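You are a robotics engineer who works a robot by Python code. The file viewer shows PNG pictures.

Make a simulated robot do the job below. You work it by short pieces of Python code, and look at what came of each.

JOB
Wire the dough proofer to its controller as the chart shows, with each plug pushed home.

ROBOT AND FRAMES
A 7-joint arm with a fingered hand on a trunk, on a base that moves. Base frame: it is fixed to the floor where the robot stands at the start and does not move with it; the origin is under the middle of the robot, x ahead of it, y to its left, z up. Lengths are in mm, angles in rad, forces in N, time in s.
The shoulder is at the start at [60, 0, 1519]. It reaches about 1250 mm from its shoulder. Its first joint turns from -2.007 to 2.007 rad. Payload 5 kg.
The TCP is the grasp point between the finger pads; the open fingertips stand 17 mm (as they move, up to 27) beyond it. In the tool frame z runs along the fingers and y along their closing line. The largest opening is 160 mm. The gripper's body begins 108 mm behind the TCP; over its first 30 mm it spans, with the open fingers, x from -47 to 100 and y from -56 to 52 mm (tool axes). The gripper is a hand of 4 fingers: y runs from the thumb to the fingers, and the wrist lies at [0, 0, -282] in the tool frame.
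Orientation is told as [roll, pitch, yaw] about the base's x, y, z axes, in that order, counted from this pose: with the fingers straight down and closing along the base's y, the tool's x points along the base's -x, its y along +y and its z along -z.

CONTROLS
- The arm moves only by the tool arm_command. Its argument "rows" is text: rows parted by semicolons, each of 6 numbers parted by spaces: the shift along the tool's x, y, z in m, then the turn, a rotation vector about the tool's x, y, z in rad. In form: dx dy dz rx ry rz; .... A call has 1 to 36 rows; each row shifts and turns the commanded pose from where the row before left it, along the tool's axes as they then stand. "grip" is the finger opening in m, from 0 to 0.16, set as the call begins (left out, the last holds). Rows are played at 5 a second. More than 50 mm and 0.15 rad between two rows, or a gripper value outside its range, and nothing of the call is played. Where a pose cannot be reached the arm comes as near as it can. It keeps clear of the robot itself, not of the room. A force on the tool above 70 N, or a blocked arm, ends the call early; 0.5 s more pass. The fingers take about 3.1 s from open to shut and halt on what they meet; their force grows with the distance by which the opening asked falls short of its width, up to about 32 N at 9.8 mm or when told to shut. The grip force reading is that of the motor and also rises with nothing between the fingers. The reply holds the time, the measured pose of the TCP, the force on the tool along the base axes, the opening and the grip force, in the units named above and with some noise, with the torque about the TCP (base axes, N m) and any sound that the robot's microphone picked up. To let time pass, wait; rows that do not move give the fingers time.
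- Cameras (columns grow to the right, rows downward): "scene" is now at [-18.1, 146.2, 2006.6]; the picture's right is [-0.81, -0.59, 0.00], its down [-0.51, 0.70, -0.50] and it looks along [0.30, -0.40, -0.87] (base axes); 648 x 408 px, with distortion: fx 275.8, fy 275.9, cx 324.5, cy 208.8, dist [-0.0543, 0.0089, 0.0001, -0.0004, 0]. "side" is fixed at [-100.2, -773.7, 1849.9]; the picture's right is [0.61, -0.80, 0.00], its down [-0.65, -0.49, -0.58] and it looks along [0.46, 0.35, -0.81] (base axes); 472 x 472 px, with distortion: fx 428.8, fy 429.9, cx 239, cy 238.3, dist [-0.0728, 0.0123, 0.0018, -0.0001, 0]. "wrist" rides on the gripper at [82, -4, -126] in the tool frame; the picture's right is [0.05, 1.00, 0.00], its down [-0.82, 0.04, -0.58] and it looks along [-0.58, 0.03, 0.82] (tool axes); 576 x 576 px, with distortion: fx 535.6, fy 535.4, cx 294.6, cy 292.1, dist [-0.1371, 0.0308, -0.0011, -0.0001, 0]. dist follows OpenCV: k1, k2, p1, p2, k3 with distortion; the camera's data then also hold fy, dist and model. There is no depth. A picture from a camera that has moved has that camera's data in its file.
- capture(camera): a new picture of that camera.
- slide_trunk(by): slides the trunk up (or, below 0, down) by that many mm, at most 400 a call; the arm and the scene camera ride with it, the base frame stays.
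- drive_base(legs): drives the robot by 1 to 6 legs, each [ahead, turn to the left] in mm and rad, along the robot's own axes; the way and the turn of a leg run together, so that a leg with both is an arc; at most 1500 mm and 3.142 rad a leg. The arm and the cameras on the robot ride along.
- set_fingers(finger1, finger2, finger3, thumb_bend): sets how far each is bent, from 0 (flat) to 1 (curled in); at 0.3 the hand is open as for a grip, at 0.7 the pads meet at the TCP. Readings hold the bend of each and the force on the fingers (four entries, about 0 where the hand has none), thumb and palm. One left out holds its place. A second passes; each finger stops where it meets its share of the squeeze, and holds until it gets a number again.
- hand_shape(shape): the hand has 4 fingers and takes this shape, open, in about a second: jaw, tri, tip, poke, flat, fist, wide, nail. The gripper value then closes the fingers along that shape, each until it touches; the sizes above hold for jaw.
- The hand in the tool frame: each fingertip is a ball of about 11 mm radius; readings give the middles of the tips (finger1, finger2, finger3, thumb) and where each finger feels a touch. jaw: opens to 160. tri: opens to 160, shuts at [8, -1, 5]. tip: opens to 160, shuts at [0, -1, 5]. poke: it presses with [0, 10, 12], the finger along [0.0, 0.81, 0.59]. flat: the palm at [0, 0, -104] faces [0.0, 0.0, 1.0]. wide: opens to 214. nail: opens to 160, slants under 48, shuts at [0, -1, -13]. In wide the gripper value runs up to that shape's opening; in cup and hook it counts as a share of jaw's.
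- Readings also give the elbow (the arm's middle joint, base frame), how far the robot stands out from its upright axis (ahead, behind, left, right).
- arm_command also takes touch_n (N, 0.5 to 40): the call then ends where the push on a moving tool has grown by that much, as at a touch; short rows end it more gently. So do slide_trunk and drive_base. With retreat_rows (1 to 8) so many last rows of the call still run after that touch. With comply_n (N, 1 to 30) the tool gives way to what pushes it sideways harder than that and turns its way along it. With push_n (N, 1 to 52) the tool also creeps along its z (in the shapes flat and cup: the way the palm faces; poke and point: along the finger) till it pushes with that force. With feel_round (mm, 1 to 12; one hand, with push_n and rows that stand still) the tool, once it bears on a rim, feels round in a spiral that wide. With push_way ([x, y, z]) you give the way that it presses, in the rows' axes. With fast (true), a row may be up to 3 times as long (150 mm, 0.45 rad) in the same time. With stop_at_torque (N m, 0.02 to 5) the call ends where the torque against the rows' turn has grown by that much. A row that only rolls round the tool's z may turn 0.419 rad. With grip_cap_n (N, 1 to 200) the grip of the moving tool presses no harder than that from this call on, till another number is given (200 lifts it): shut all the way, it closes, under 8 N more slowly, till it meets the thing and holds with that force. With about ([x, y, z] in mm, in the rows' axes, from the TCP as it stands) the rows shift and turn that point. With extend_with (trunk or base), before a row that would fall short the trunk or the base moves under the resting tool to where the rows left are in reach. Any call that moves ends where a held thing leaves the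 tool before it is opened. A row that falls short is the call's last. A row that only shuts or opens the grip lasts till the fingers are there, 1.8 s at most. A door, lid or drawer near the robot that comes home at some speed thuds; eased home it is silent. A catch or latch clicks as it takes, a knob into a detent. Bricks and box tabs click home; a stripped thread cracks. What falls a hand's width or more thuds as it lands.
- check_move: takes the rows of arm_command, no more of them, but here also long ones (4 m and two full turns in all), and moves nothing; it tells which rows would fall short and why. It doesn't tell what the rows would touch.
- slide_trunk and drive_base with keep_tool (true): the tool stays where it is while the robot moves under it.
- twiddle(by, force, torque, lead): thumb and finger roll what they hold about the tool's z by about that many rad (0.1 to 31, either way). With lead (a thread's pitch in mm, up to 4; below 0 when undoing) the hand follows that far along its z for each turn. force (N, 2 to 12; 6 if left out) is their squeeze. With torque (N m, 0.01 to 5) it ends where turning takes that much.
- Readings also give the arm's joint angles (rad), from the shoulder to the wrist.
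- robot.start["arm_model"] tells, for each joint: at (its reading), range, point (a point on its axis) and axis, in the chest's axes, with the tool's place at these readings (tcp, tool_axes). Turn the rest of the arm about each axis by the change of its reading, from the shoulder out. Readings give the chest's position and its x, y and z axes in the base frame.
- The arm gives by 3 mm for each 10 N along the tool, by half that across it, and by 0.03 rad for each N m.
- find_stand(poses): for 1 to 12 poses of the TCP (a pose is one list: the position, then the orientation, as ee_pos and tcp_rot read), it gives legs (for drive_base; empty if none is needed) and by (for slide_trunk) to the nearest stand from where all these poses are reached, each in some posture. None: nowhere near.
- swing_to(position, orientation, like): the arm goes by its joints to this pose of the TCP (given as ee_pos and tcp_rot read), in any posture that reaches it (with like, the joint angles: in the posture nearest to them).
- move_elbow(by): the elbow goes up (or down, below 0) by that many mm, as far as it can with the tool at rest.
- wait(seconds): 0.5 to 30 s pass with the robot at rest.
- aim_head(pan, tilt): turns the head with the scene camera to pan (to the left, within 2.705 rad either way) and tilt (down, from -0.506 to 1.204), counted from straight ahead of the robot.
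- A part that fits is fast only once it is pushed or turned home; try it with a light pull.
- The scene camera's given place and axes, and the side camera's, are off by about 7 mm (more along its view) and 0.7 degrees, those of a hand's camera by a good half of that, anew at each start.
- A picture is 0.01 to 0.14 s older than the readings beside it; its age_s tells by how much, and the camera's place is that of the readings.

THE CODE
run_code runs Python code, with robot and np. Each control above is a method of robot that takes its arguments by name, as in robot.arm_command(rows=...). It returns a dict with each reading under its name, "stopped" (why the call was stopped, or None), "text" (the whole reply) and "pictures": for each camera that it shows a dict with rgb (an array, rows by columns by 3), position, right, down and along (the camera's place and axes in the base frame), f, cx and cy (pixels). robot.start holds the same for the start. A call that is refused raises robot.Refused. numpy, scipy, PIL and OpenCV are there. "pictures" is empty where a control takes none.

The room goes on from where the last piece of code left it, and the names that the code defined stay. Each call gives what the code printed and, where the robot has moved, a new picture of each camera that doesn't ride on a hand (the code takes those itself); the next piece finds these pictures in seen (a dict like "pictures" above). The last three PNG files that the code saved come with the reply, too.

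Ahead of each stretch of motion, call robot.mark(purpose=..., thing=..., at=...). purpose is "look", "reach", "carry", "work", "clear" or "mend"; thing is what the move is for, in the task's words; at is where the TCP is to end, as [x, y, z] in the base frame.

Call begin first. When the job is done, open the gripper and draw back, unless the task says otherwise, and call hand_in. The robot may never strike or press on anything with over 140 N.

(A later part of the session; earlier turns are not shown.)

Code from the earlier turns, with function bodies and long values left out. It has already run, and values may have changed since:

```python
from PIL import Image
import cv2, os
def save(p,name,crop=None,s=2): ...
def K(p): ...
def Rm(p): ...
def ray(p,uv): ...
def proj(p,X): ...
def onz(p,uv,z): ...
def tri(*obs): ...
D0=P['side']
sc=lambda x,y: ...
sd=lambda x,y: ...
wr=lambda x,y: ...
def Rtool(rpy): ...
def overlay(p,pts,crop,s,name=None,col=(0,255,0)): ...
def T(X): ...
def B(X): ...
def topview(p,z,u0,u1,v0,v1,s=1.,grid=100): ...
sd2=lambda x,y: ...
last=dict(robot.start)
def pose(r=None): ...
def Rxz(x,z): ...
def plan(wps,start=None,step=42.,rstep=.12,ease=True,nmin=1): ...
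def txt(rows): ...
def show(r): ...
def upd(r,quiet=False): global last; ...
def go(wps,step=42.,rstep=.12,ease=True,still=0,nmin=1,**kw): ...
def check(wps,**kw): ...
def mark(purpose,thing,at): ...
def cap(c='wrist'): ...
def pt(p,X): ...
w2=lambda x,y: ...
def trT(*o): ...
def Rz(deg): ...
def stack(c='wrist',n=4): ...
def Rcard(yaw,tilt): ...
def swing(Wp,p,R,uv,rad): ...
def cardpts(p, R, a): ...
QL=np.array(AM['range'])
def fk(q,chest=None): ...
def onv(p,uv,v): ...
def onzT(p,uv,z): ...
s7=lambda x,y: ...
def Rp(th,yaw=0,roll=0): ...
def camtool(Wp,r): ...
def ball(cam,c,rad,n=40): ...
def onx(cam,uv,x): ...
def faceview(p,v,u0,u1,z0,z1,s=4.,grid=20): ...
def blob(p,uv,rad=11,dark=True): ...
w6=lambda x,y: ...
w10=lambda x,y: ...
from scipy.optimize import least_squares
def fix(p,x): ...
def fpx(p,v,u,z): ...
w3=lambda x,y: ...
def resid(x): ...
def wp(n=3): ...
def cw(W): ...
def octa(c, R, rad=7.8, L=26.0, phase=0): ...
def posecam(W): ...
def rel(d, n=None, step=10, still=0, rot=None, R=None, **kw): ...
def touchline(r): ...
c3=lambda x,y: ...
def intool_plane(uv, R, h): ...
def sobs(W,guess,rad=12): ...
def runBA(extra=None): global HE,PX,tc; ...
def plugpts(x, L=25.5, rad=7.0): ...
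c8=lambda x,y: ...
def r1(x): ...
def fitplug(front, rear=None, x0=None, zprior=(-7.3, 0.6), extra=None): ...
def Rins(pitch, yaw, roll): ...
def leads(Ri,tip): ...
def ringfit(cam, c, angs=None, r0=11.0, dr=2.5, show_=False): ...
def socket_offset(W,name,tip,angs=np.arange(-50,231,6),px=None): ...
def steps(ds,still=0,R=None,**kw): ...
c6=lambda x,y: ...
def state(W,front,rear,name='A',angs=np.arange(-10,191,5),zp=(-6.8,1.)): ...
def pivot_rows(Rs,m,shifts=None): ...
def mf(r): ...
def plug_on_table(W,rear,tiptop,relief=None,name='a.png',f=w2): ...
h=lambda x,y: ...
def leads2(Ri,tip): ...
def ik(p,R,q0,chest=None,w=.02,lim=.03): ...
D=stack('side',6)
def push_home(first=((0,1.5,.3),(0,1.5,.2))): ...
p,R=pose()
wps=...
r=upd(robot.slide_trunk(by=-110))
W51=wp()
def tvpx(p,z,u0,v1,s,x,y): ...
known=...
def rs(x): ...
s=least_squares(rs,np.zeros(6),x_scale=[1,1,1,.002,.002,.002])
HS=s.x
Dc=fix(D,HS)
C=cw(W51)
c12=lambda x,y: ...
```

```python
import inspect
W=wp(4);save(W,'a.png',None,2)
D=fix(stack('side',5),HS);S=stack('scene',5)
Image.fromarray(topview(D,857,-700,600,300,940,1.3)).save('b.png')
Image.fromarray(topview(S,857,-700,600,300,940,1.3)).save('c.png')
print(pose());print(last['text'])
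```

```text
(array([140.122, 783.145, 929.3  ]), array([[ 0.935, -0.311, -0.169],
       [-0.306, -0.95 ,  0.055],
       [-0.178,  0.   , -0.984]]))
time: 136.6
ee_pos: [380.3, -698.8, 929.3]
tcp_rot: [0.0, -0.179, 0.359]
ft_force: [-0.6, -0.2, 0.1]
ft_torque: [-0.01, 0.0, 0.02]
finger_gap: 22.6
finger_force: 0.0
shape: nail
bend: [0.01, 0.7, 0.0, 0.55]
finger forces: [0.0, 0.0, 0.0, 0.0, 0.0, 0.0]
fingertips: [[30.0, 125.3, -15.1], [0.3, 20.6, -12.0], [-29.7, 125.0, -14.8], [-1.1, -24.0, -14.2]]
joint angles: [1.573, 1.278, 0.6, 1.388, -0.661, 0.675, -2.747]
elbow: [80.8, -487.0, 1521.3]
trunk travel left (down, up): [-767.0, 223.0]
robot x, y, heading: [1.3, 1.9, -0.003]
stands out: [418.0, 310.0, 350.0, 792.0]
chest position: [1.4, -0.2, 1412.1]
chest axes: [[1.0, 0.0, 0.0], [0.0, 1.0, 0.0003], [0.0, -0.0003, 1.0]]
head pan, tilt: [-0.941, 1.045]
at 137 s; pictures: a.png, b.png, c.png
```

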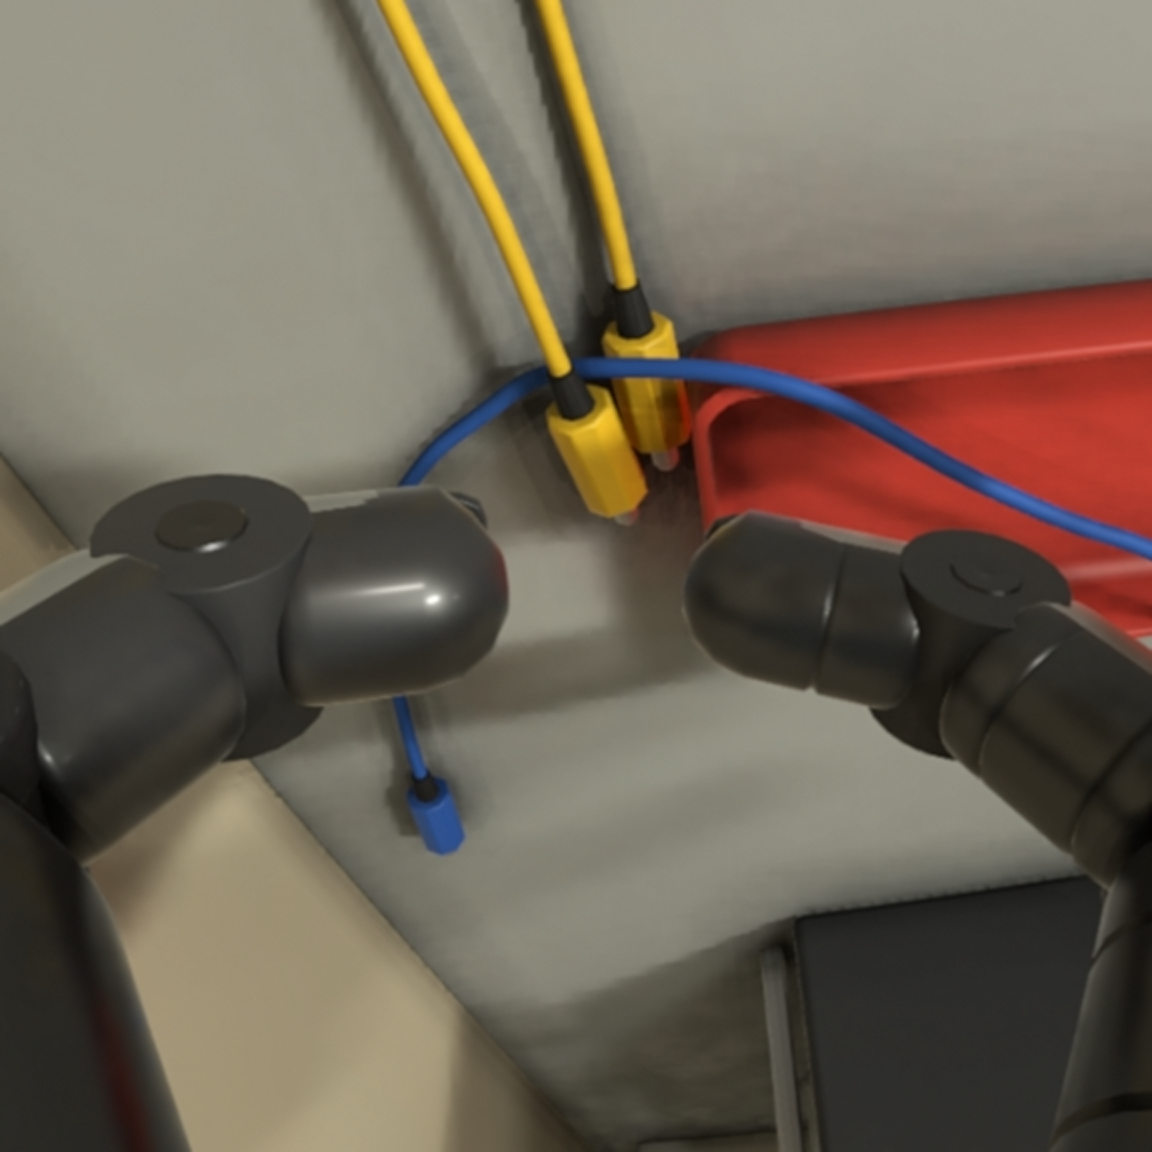

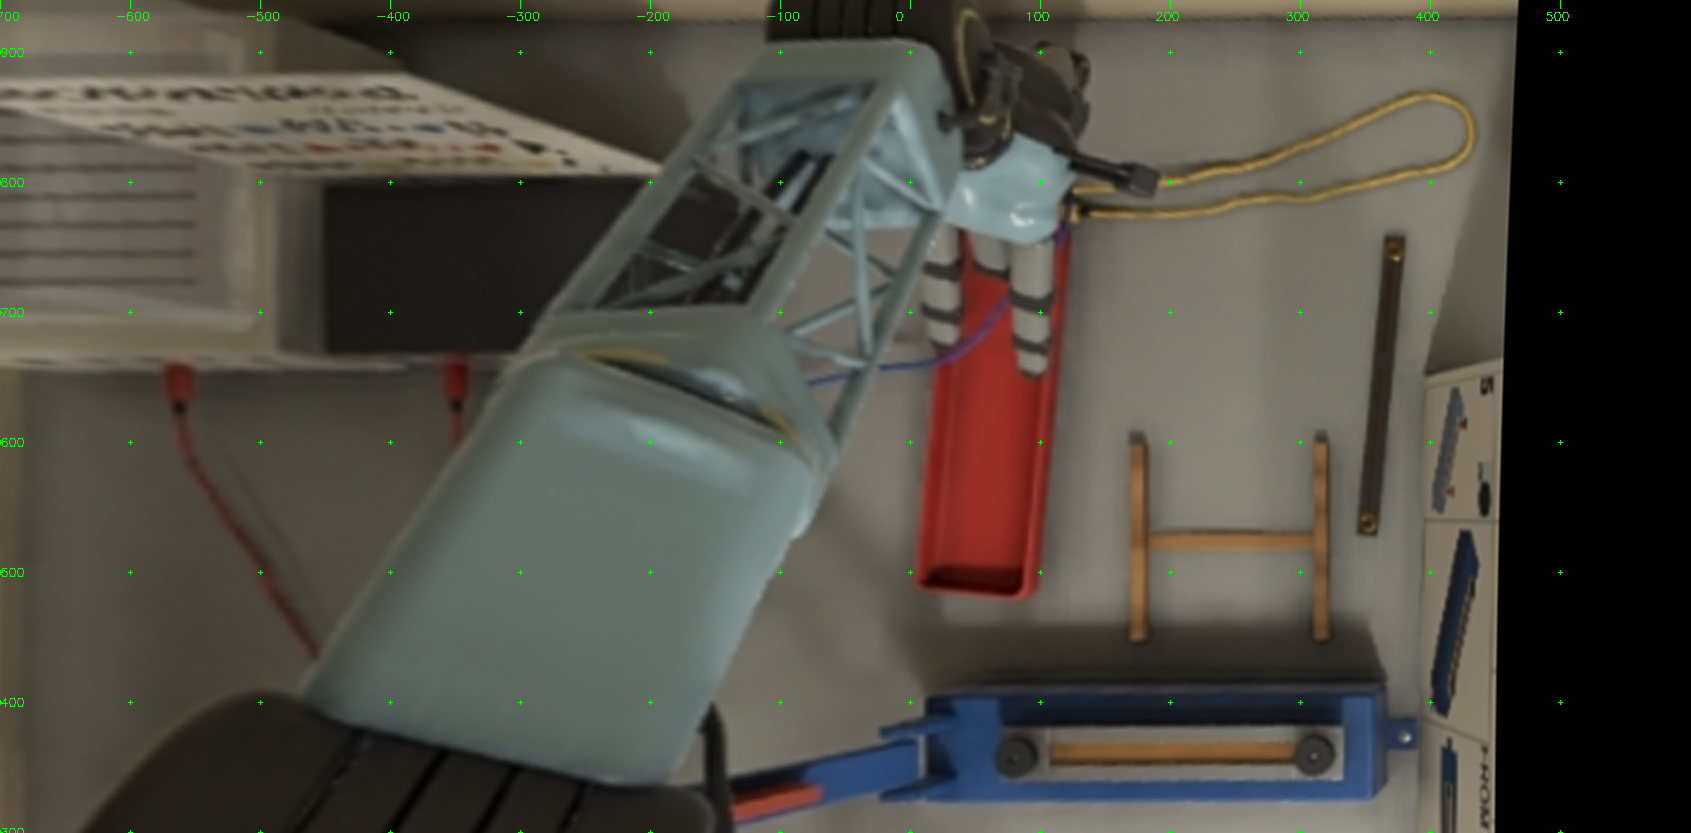

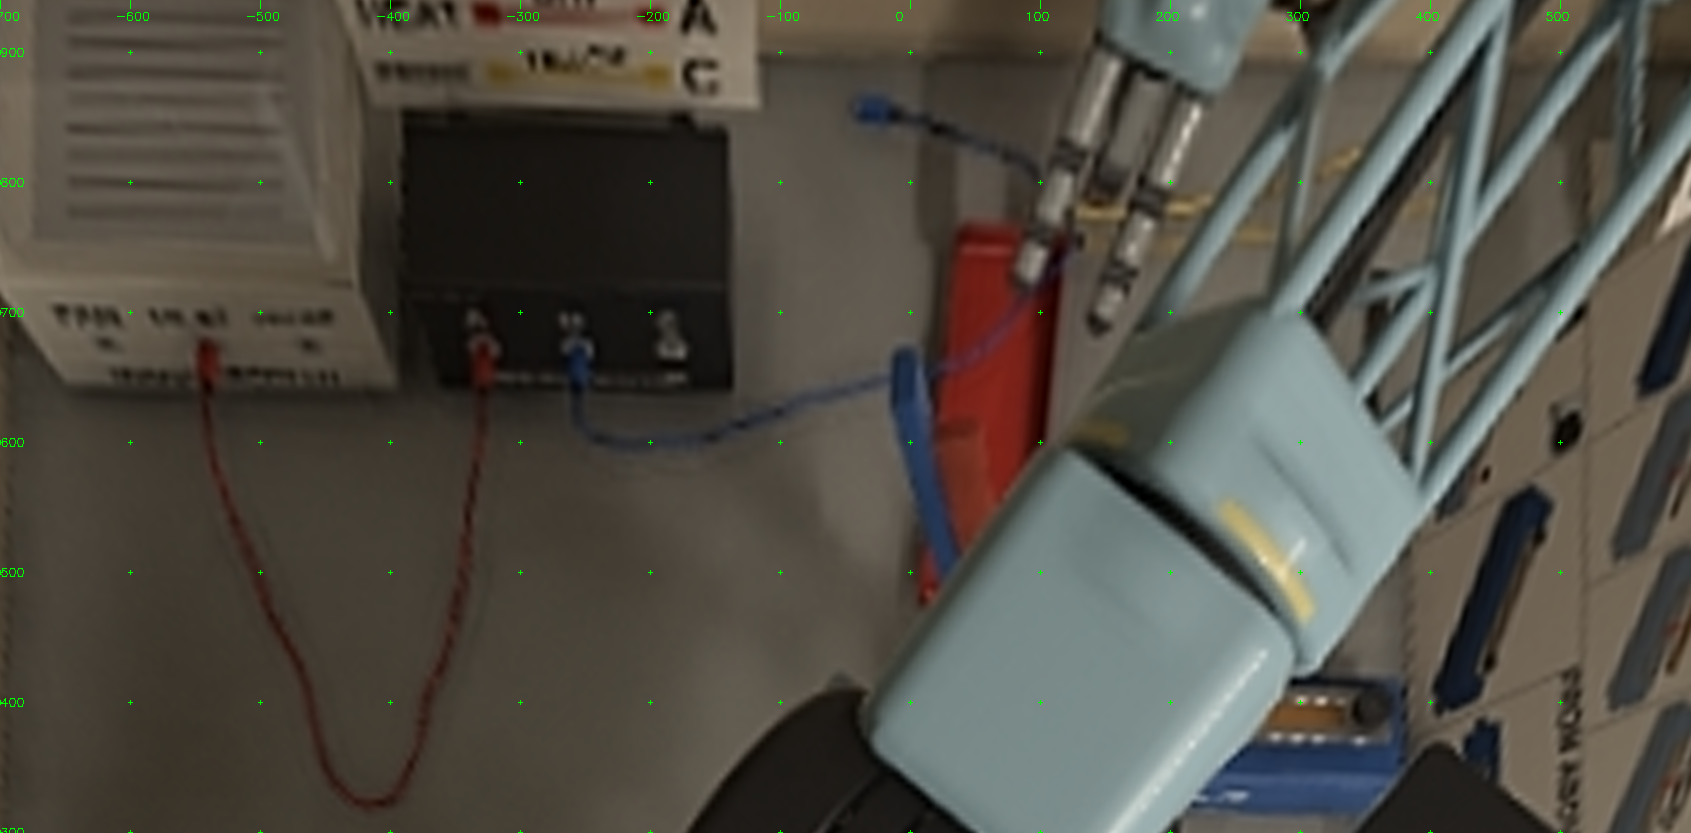

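```python
W52=W;C=cw(W)
print('cams',T(C['position']),T(D['position']))
for px in [(562,372),(535,305),(505,230),(470,160),(430,85),(390,0)]:
    print(px,[onzT(C,w2(*px),z).round(1)[:2].tolist() for z in(855,865,875)])
for px in [(626,285),(610,215),(580,110),(548,0)]:
    print(px,[onzT(C,w2(*px),z).round(1)[:2].tolist() for z in(852.5,857)])
a=topview(D,853,90,300,730,860,5,grid=20);b=topview(C,853,90,300,730,860,5,grid=20)
Image.fromarray(np.vstack([a,b])).save('a.png')
print(QL)
```

```text
cams [ 238.927  756.516 1036.465] [ 563.587  540.852 1848.215]
(562, 372) [[120.9, 794.6], [127.4, 792.5], [133.9, 790.4]]
(535, 305) [[137.1, 795.3], [142.8, 793.2], [148.4, 791.1]]
(505, 230) [[153.7, 796.1], [158.4, 793.9], [163.1, 791.7]]
(470, 160) [[168.2, 797.9], [172.1, 795.6], [176.0, 793.3]]
(430, 85) [[182.6, 800.0], [185.7, 797.6], [188.8, 795.2]]
(390, 0) [[197.5, 801.4], [199.8, 799.0], [202.1, 796.5]]
(626, 285) [[135.5, 777.7], [138.0, 777.1]]
(610, 215) [[150.4, 777.0], [152.6, 776.5]]
(580, 110) [[170.8, 777.2], [172.5, 776.7]]
(548, 0) [[189.9, 777.3], [191.1, 776.8]]
[[-1.955  1.955]
 [-0.314  2.705]
 [-2.566  2.566]
 [ 0.035  2.566]
 [-2.862  2.862]
 [-2.007  2.007]
 [-3.002  3.002]]
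at 137 s; pictures: a.png
```

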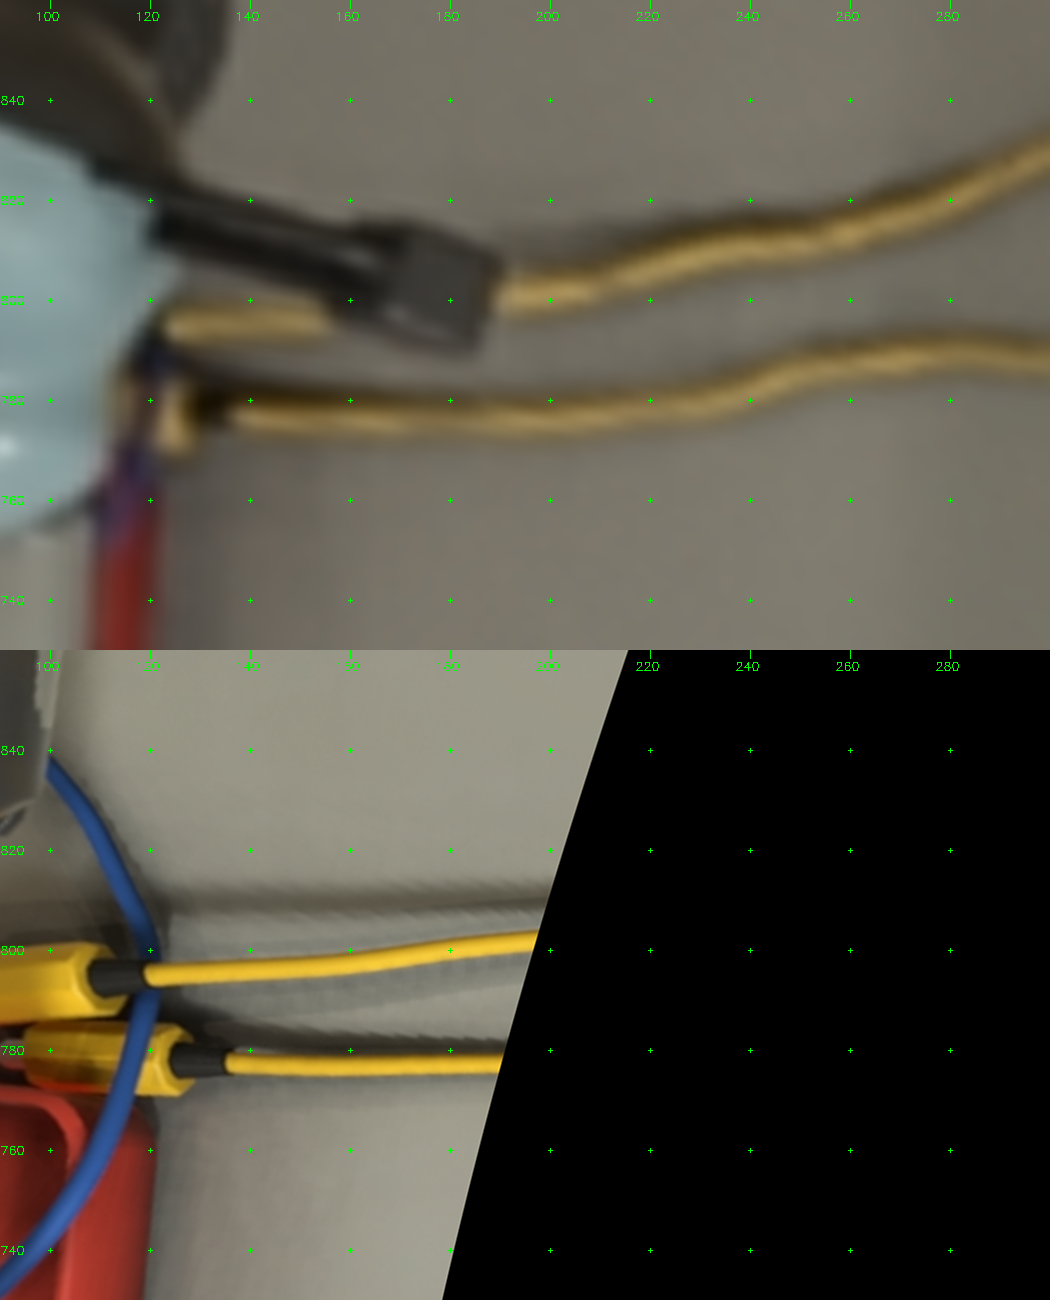

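```python
Ry=Rp(10,78,6)
check([((151,793,886),Ry),((151,793,862),Ry),((155,795,905),Ry),((235,832,900),Rp(10,76,3)),((235,832,854),Rp(10,76,0))])
mark('mend','yellow lead lying over the blue cord',(151,793,862))
r=go([((150,792.5,886),Ry)],step=14,still=1)
W=wp(3);W53=W;save(W,'a.png',None,2)
```

```text
9 every row is in reach
fingertips at the last pose, as now bent (base frame): [[255.0, -696.0, 863.0], [326.0, -778.0, 865.0], [309.0, -671.0, 873.0], [345.0, -819.0, 867.0]]
t 138.1 stop None | pos [148.5 792.5 885.3] x [ 0.961 -0.217 -0.17 ] z [-0.189 -0.067 -0.98 ] | F [-0.4  0.1 -0.1] M [-0.01 -0.   -0.01] | gap 22.6 0.0 ff [0.1, 0.0, 0.0, 0.0, 0.0, 0.0] | q [1.538, 1.421, 0.628, 1.162, -0.648, 0.88, -2.922] elbow [ 232.  455. 1453.]
at 138 s; pictures: scene, side, a.png
```

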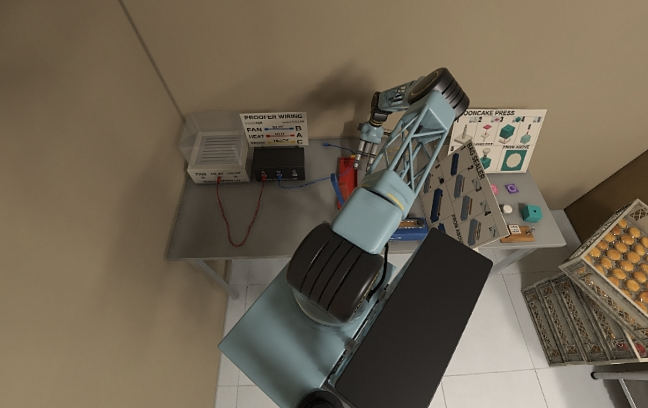

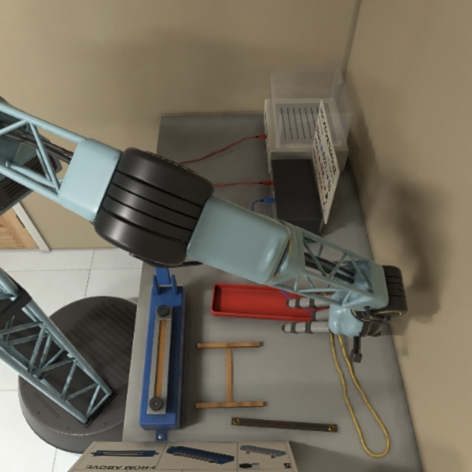

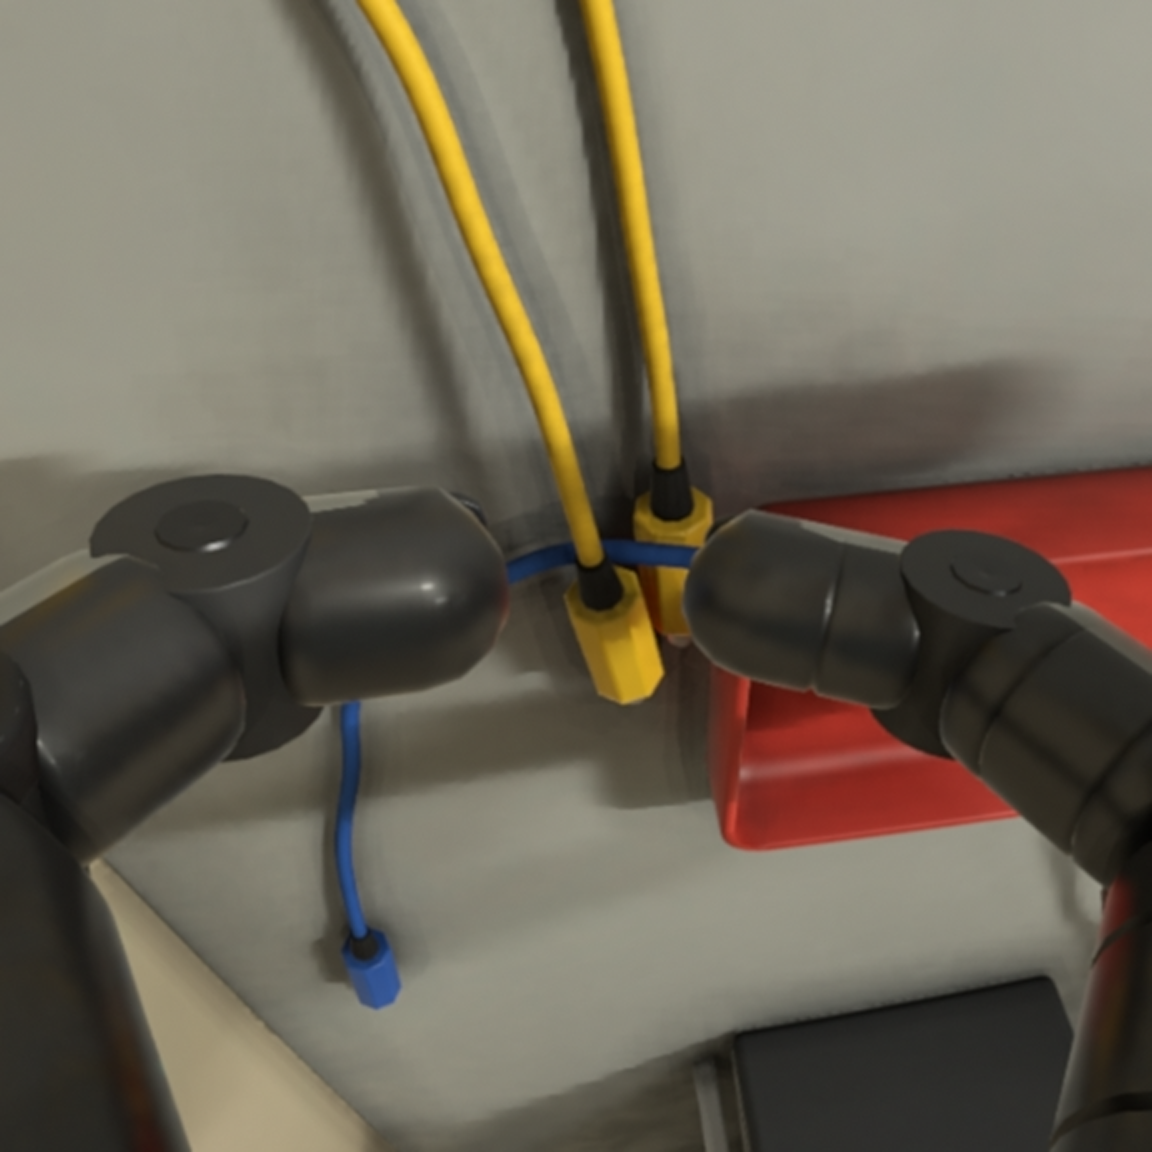

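```python
def ray(W,px):
    C=cw(W);o=T(C['position']);d=onzT(C,px,850)-o;return o,d/np.linalg.norm(d)
def tri(*rs):
    A=sum(np.eye(3)-np.outer(d,d) for o,d in rs);b=sum((np.eye(3)-np.outer(d,d))@o for o,d in rs);x=np.linalg.solve(A,b)
    return x,[round(np.linalg.norm(np.cross(x-o,d)),2) for o,d in rs]
print('back relief end',tri(ray(W52,w2(562,373)),ray(W53,w2(592,564))))
print('front relief end',tri(ray(W52,w2(626,287)),ray(W53,w2(668,467))))
print('blue relief end',tri(ray(W52,w2(423,778)),ray(W53,w2(360,935))))
print('tray rear-left',onzT(cw(W53),w2(738,848),874))
for px in [(565,470),(545,400),(500,290),(455,180)]:
    print(px,[onzT(cw(W53),w2(*px),z).round(1)[:2].tolist() for z in(865,870,875)])
# cord widths
def width(W,y2,x2):
    im=W['rgb'].astype(float);y=int(y2/2);x=int(x2/2);row=im[y-1:y+2,x-14:x+15].mean(0);m=(row[:,0]-row[:,2]);m=m-np.median(m[[0,1,-1,-2]])
    return (m>m.max()*.4).sum(),np.clip(m/np.sort(m)[-4],0,1).sum().round(2)
print(width(W53,400,545),width(W53,400,662),width(W53,290,500),width(W53,290,648))
```

```text
Traceback (most recent call last):
  File "code19", line 4, in onzT
    def onzT(p,uv,z): return T(onz(p,uv,z))
                               ~~~^^^^^^^^
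  File "code2", line 13, in onz
    o,d=ray(p,uv); return o+d*(z-o[2])/d[2]
        ~~~^^^^^^
  File "code81", line 2, in ray
    C=cw(W);o=T(C['position']);d=onzT(C,px,850)-o;return o,d/np.linalg.norm(d)
  File "code26", line 4, in cw
    def cw(W): return fix(W,HE)
                      ~~~^^^^^^
RecursionError: maximum recursion depth exceeded
at 138 s; pictures: none, as the robot has not moved
```

```python
import linecache,re
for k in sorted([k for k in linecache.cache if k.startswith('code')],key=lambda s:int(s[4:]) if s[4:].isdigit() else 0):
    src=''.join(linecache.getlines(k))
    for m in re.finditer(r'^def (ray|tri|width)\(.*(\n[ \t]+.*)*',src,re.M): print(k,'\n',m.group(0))
```

```text
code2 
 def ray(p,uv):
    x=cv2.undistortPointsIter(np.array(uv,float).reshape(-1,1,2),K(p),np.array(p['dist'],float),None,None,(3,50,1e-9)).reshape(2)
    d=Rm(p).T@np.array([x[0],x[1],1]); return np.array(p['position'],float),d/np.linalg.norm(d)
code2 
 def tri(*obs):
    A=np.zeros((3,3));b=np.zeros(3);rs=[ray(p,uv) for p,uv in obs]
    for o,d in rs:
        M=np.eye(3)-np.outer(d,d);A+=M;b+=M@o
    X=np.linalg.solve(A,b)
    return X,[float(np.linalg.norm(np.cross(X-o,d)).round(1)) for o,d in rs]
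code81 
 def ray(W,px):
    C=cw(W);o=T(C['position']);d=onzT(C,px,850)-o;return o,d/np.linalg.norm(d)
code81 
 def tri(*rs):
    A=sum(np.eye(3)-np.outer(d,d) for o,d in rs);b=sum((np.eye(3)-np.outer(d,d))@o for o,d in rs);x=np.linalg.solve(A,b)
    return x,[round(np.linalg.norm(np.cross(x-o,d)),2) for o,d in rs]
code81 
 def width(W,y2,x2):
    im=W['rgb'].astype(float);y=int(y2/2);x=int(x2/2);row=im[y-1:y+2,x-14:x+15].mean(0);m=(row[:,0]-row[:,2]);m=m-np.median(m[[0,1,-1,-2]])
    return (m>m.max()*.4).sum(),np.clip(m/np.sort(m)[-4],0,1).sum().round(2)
at 138 s; pictures: none, as the robot has not moved
```

```python
src=''.join(linecache.getlines('code2'))
for m in re.finditer(r'^def (ray|tri)\(.*(\n[ \t]+.*)*',src,re.M): exec(m.group(0),globals())
def tri2(*o):
    X,e=tri(*[(cw(W_),w2(*px)) for W_,px in o]);return T(X).round(1),e
print('back relief end',tri2((W52,(562,373)),(W53,(592,564))))
print('front relief end',tri2((W52,(626,287)),(W53,(668,467))))
print('blue relief end',tri2((W52,(423,778)),(W53,(360,935))))
print('tray rear-left',onzT(cw(W53),w2(738,848),874))
for px in [(565,470),(545,400),(500,290),(455,180)]:
    print(px,[onzT(cw(W53),w2(*px),z).round(1)[:2].tolist() for z in(865,870,875)])
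print(width(W53,400,545),width(W53,400,662),width(W53,290,500),width(W53,290,648))
```

```text
back relief end (array([128. , 792.6, 866.8]), [0.5, 0.5])
front relief end (array([137.3, 777.6, 857. ]), [0.5, 0.5])
blue relief end (array([ -7.5, 874.9, 855. ]), [0.1, 0.1])
tray rear-left [ 40.613 773.84  874.   ]
(565, 470) [[146.7, 794.2], [150.9, 793.9], [155.0, 793.7]]
(545, 400) [[160.2, 794.9], [163.8, 794.6], [167.4, 794.4]]
(500, 290) [[179.0, 797.6], [181.9, 797.3], [184.8, 796.9]]
(455, 180) [[195.2, 800.0], [197.4, 799.5], [199.7, 799.0]]
Traceback (most recent call last):
  File "code83", line 11, in <module>
    print(width(W53,400,545),width(W53,400,662),width(W53,290,500),width(W53,290,648))
          ^^^^^
NameError: name 'width' is not defined
at 138 s; pictures: none, as the robot has not moved
```

```python
p,R=pose();d=np.array([149.5,793.5,861])-p
r=steps([d*.3,d*.3,d*.25,d*.15],touch_n=3,still=1)
if not r['stopped']:
    r=upd(robot.arm_command(rows=txt(np.zeros((3,6))),grip=0,grip_cap_n=8))
W=wp(3);W54=W;save(W,'a.png',None,2);print(r['fingertips'])
```

```text
t 139.5 stop None | pos [148.6 793.5 860.8] x [ 0.961 -0.217 -0.168] z [-0.186 -0.065 -0.98 ] | F [-0.   0.8  0.1] M [0.02 0.02 0.01] | gap 22.6 0.0 ff [0.0, 0.1, 0.1, 0.0, 0.1, 0.0] | q [1.525, 1.461, 0.62, 1.122, -0.651, 0.871, -2.934] elbow [ 226.  455. 1434.]
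t 141.4 stop None | pos [148.7 793.4 861. ] x [ 0.961 -0.217 -0.168] z [-0.186 -0.063 -0.981] | F [-0.9  0.3  0.7] M [-0.01 -0.01  0.01] | gap 0.0 7.6 ff [0.0, 0.1, 0.0, 0.0, 0.0, 0.1] | q [1.527, 1.461, 0.62, 1.122, -0.653, 0.871, -2.934] elbow [ 226.  455. 1434.]
[[29.8, 119.7, -10.1], [-0.2, 7.4, -10.1], [-30.2, 120.1, -11.5], [-0.2, -11.8, -12.2]]
at 141 s; pictures: scene, side, a.png
```

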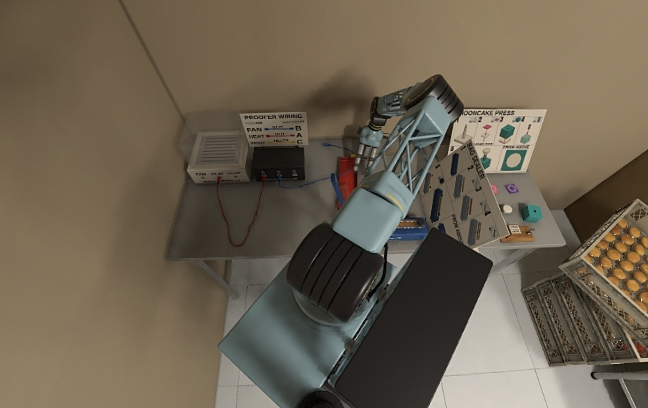

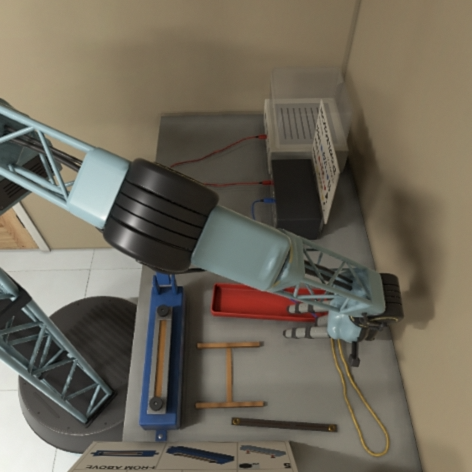

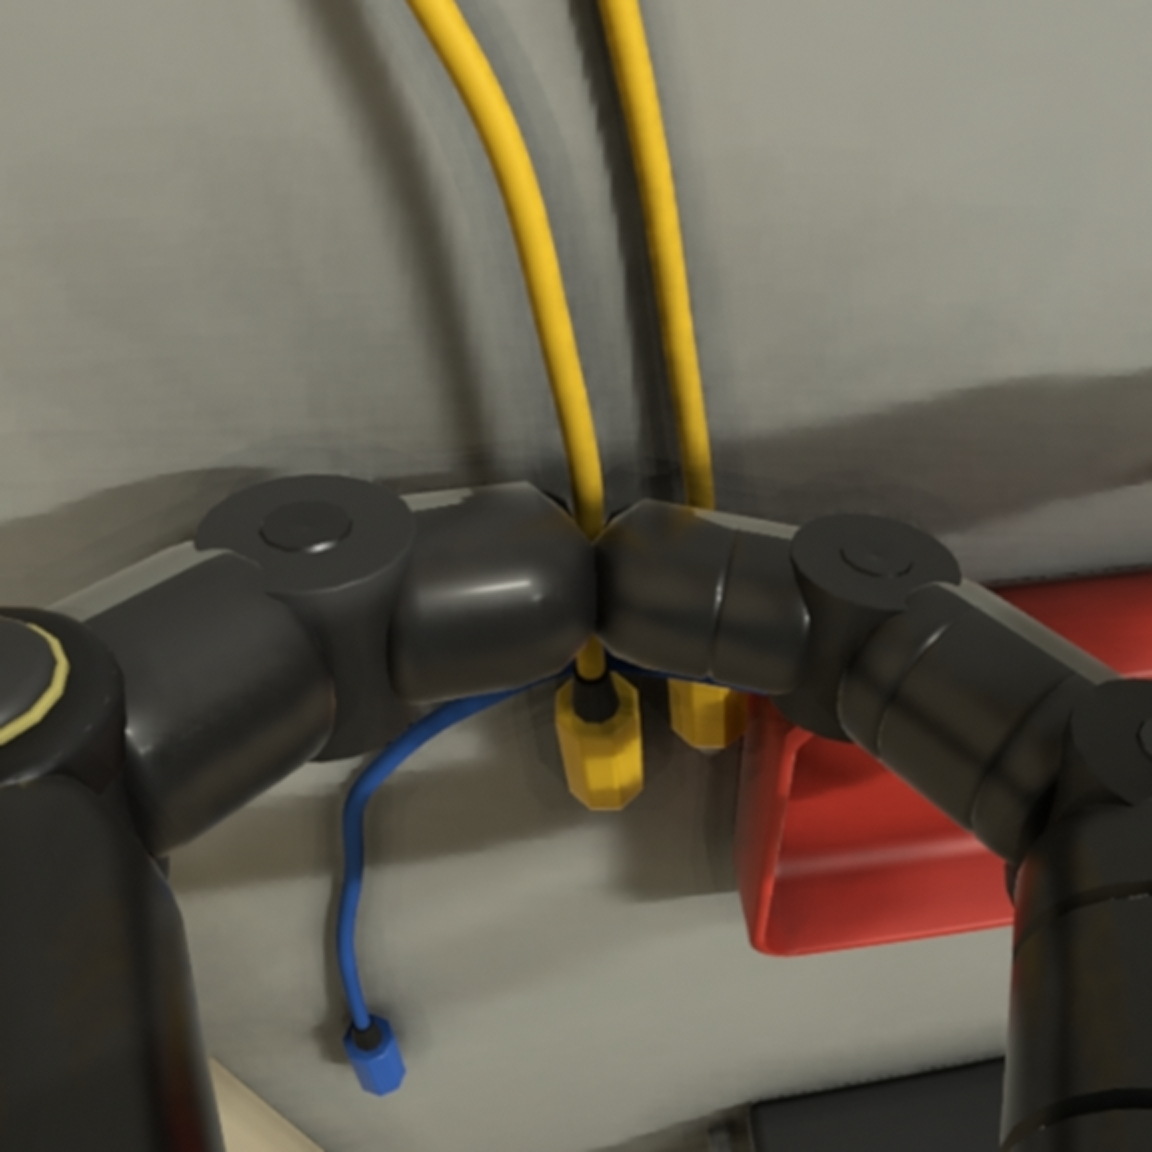

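```python
mark('mend','yellow lead lying over the blue cord',(235,832,854))
r=steps([(0,0,4),(0,.5,8),(0,1,10),(0,1.5,10),(0,2,8)],still=0)
W=wp(2);W55=W;save(W,'a.png',None,2);print(r['fingertips'])
```

```text
t 142.8 stop None | pos [150.  800.1 902.7] x [ 0.961 -0.217 -0.168] z [-0.186 -0.063 -0.981] | F [-0.3  0.7 -0.1] M [-0.02  0.03 -0.01] | gap 0.0 7.6 ff [0.1, 0.0, 0.1, 0.1, 0.1, 0.1] | q [1.534, 1.4, 0.632, 1.155, -0.635, 0.901, -2.925] elbow [ 227.  453. 1460.]
[[29.7, 94.3, 4.9], [-0.2, 7.4, -10.1], [-29.8, 94.0, 3.8], [-0.2, -11.8, -12.2]]
at 143 s; pictures: scene, side, a.png
```

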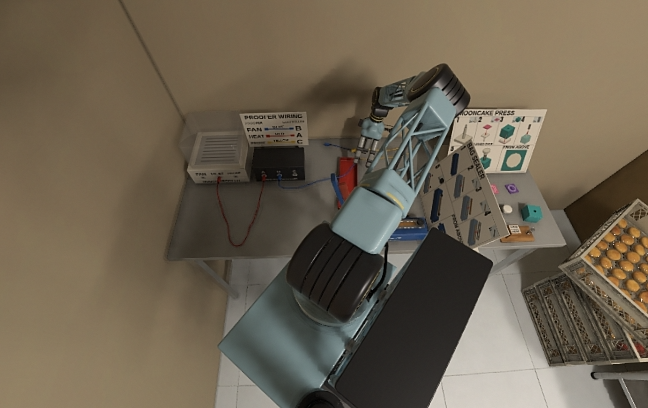

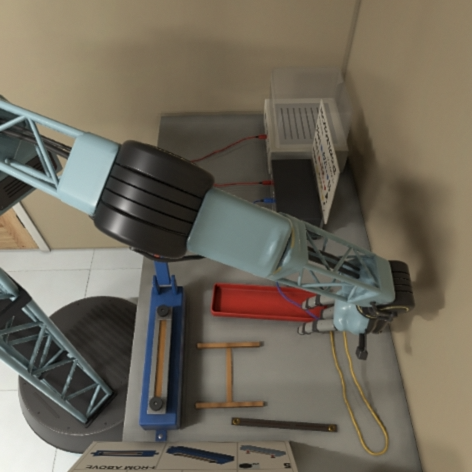

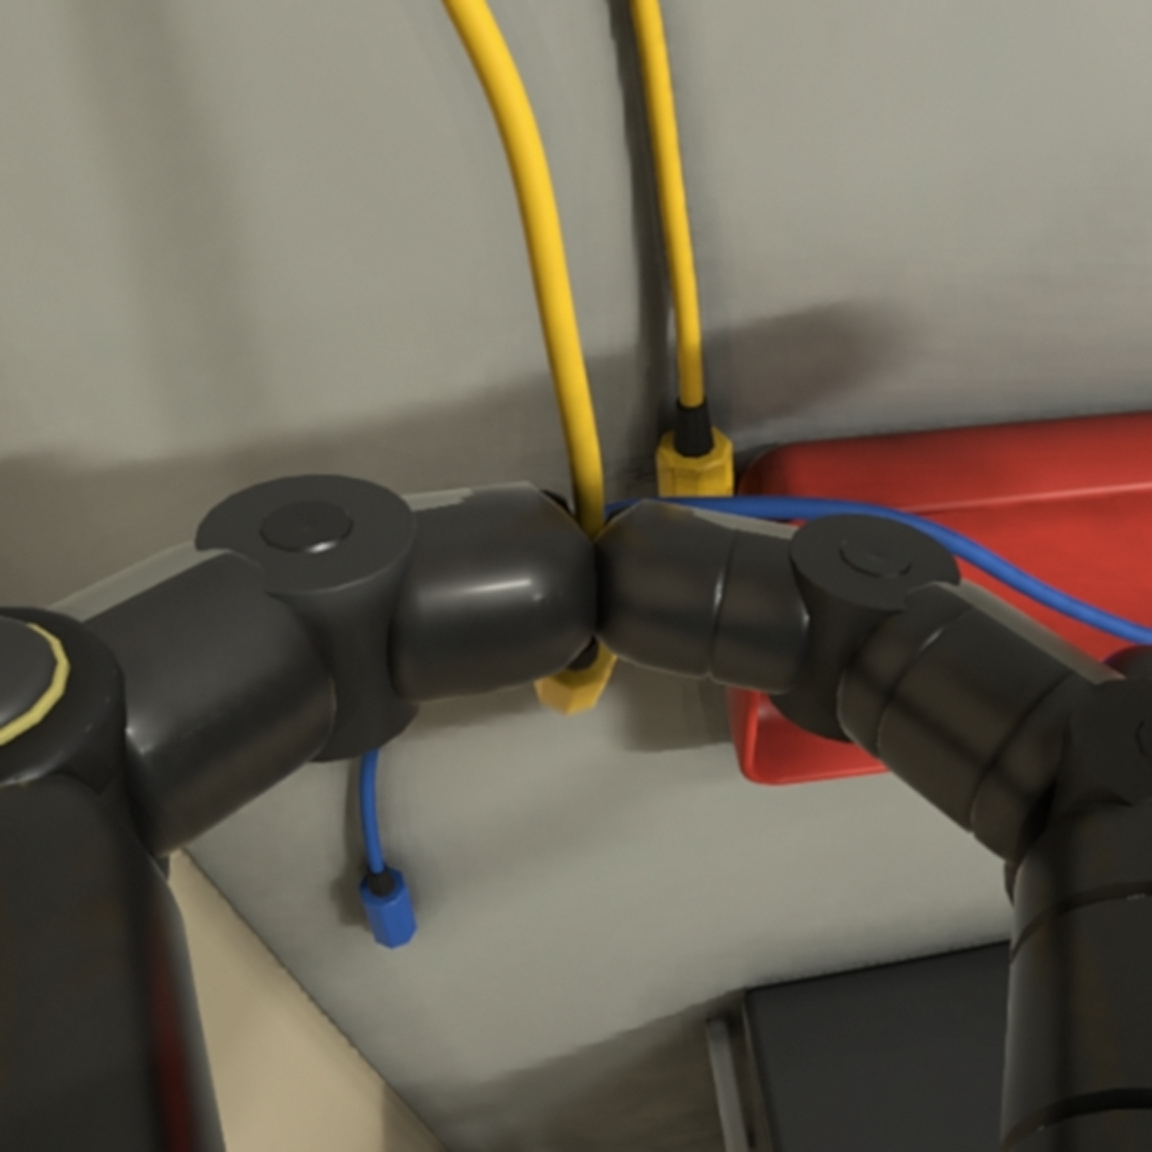

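```python
upd(robot.set_fingers(finger1=0,finger3=0))
mark('mend','yellow plug, laid clear of the blue cord',(268,826,858))
wps=[((175,808,920),Rp(10,76,4)),((225,824,905),Rp(10,70,1)),((252,828,878),Rp(10,68,0)),((268,826,858),Rp(10,68,0))]
r=go(wps,step=20)
W=wp(2);W56=W;save(W,'a.png',None,2);print(r['fingertips'])
D=fix(stack('side',4),HS);Image.fromarray(topview(D,857,-150,480,560,940,2)).save('b.png')
```

```text
t 144.3 stop None | pos [150.8 798.8 901.4] x [ 0.961 -0.217 -0.168] z [-0.186 -0.063 -0.981] | F [-0.8  0.3 -1.1] M [ 0.01 -0.01 -0.02] | gap 113.6 0.0 ff [0.0, 0.0, 0.1, 0.1, 0.0, 0.1] | q [1.534, 1.4, 0.632, 1.157, -0.635, 0.899, -2.925] elbow [ 227.  453. 1460.]
t 146.8 stop None | pos [268.  825.5 856.3] x [ 0.912 -0.371 -0.173] z [-0.162  0.062 -0.985] | F [ 0.4 -1.1 -0.5] M [-0.04 -0.03  0.  ] | gap 119.8 0.0 ff [0.0, 0.0, 0.0, 0.0, 0.1, 0.0] | q [1.599, 1.52, 0.613, 0.939, -0.609, 0.848, -2.962] elbow [ 259.  437. 1401.]
[[30.3, 118.9, -10.8], [-0.2, 7.4, -10.1], [-29.8, 118.8, -10.3], [-0.2, -11.8, -12.2]]
at 147 s; pictures: scene, side, a.png, b.png
```

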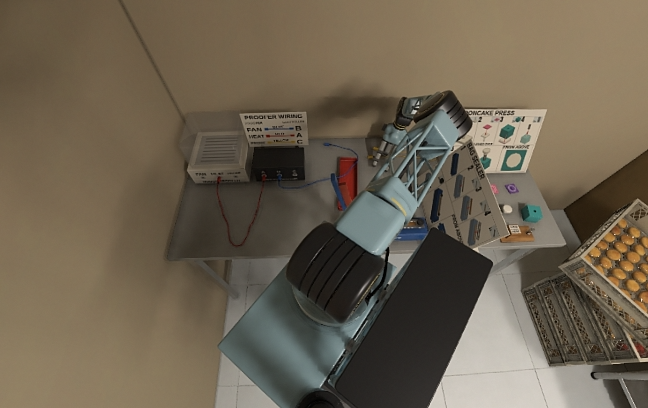

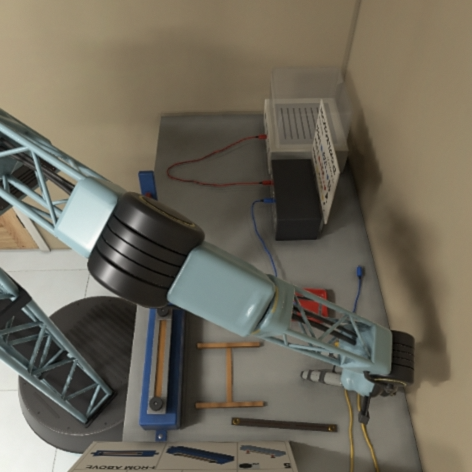

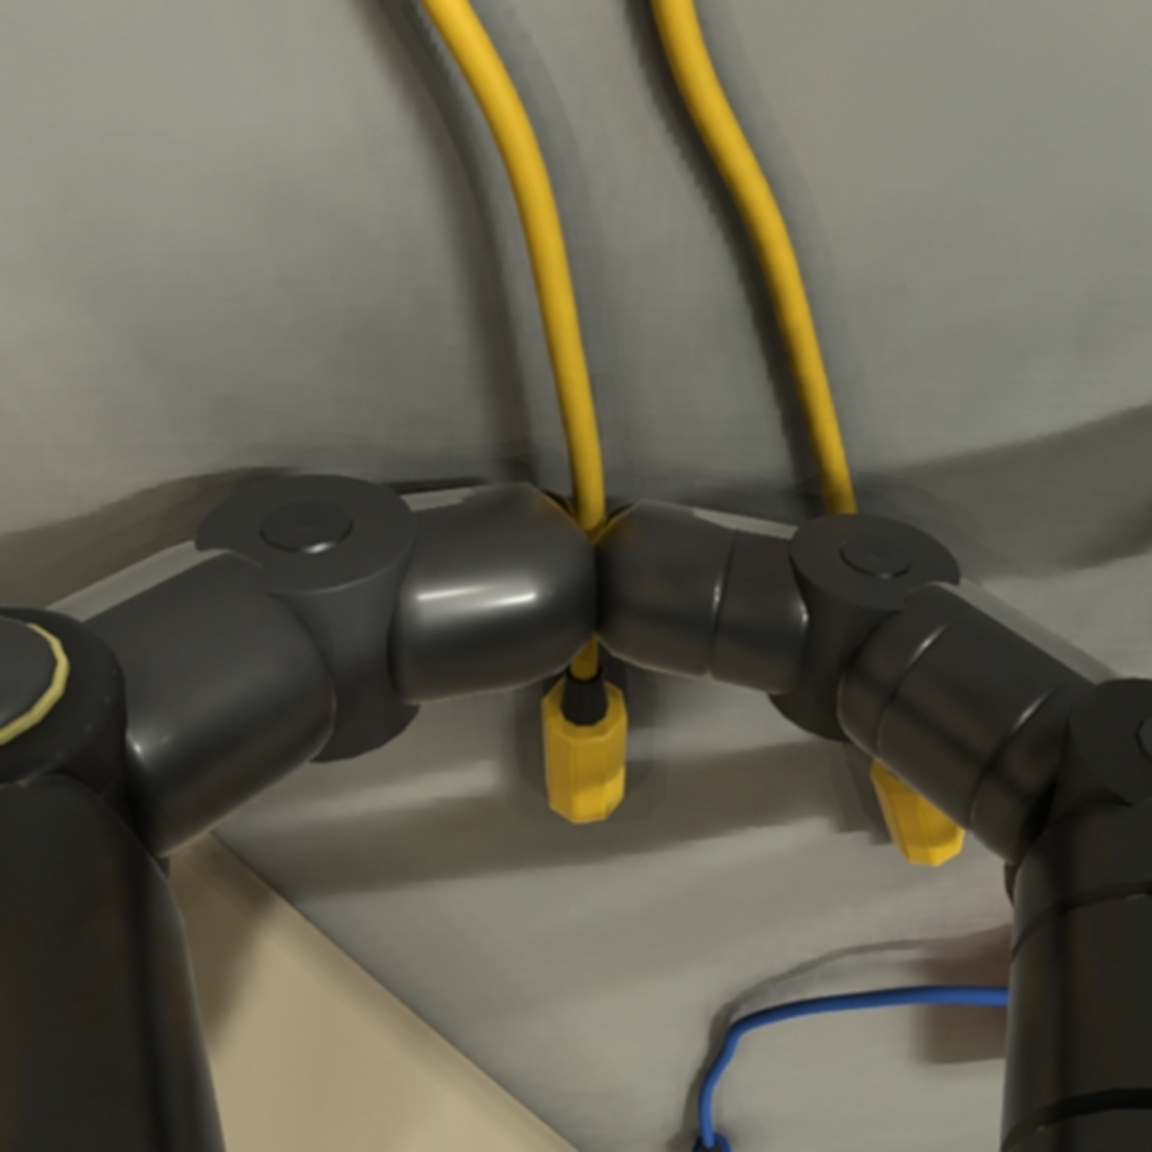

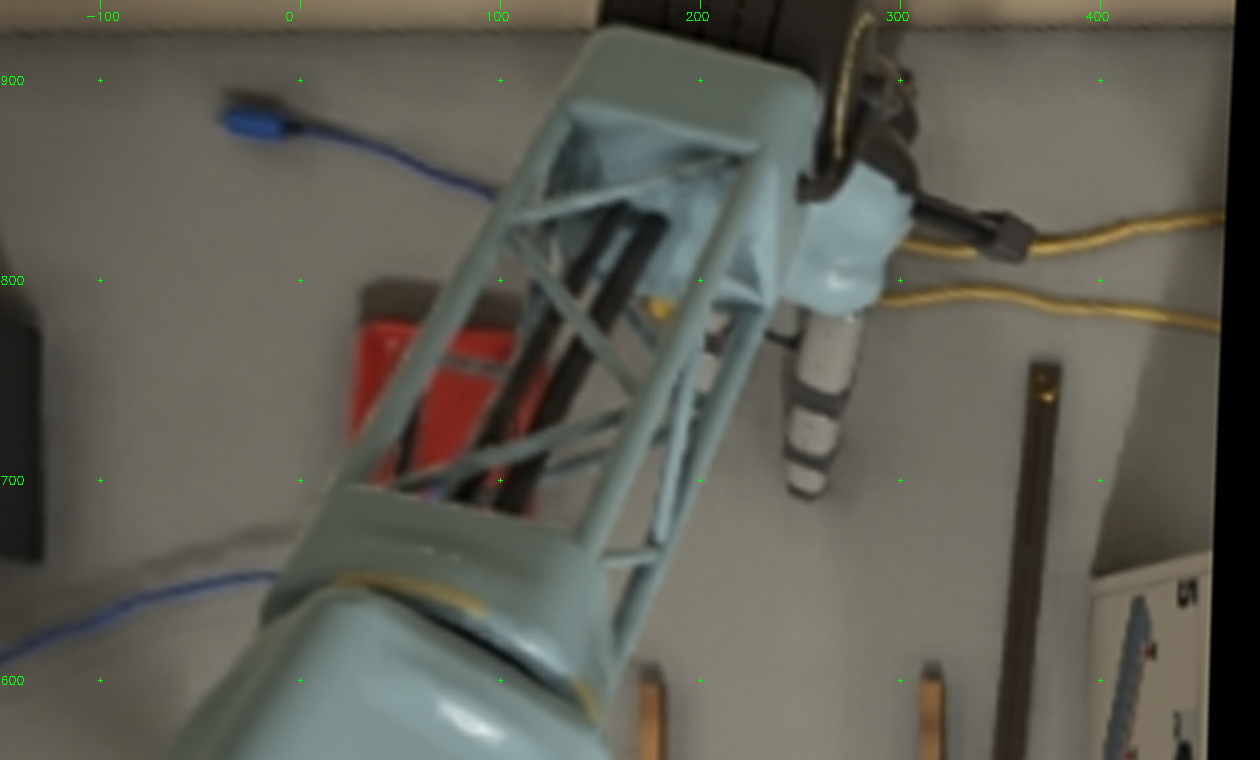

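```python
C=cw(W56)
print('back plug front top',onzT(C,w2(586,815),863),'rear',onzT(C,w2(585,705),860))
print('front plug front top',onzT(C,w2(935,858),863),'cord',onzT(C,w2(842,505),854),onzT(C,w2(770,220),852.5))
print('blue',[onzT(C,w2(*q),z).round(0) for q,z in[((708,1140),857),((735,1030),856),((850,1000),865),((1000,996),875)]])
S=stack('scene',5);save(S,'a.png',(330,90,570,250),5)
```

```text
back plug front top [213.81  845.234 863.   ] rear [239.562 836.56  860.   ]
front plug front top [177.272 788.25  863.   ] cord [262.656 791.144 854.   ] [306.371 791.575 852.5  ]
blue [array([  3., 875., 857.]), array([ 91., 846., 856.]), array([122., 813., 865.]), array([135., 780., 875.])]
at 147 s; pictures: a.png
```

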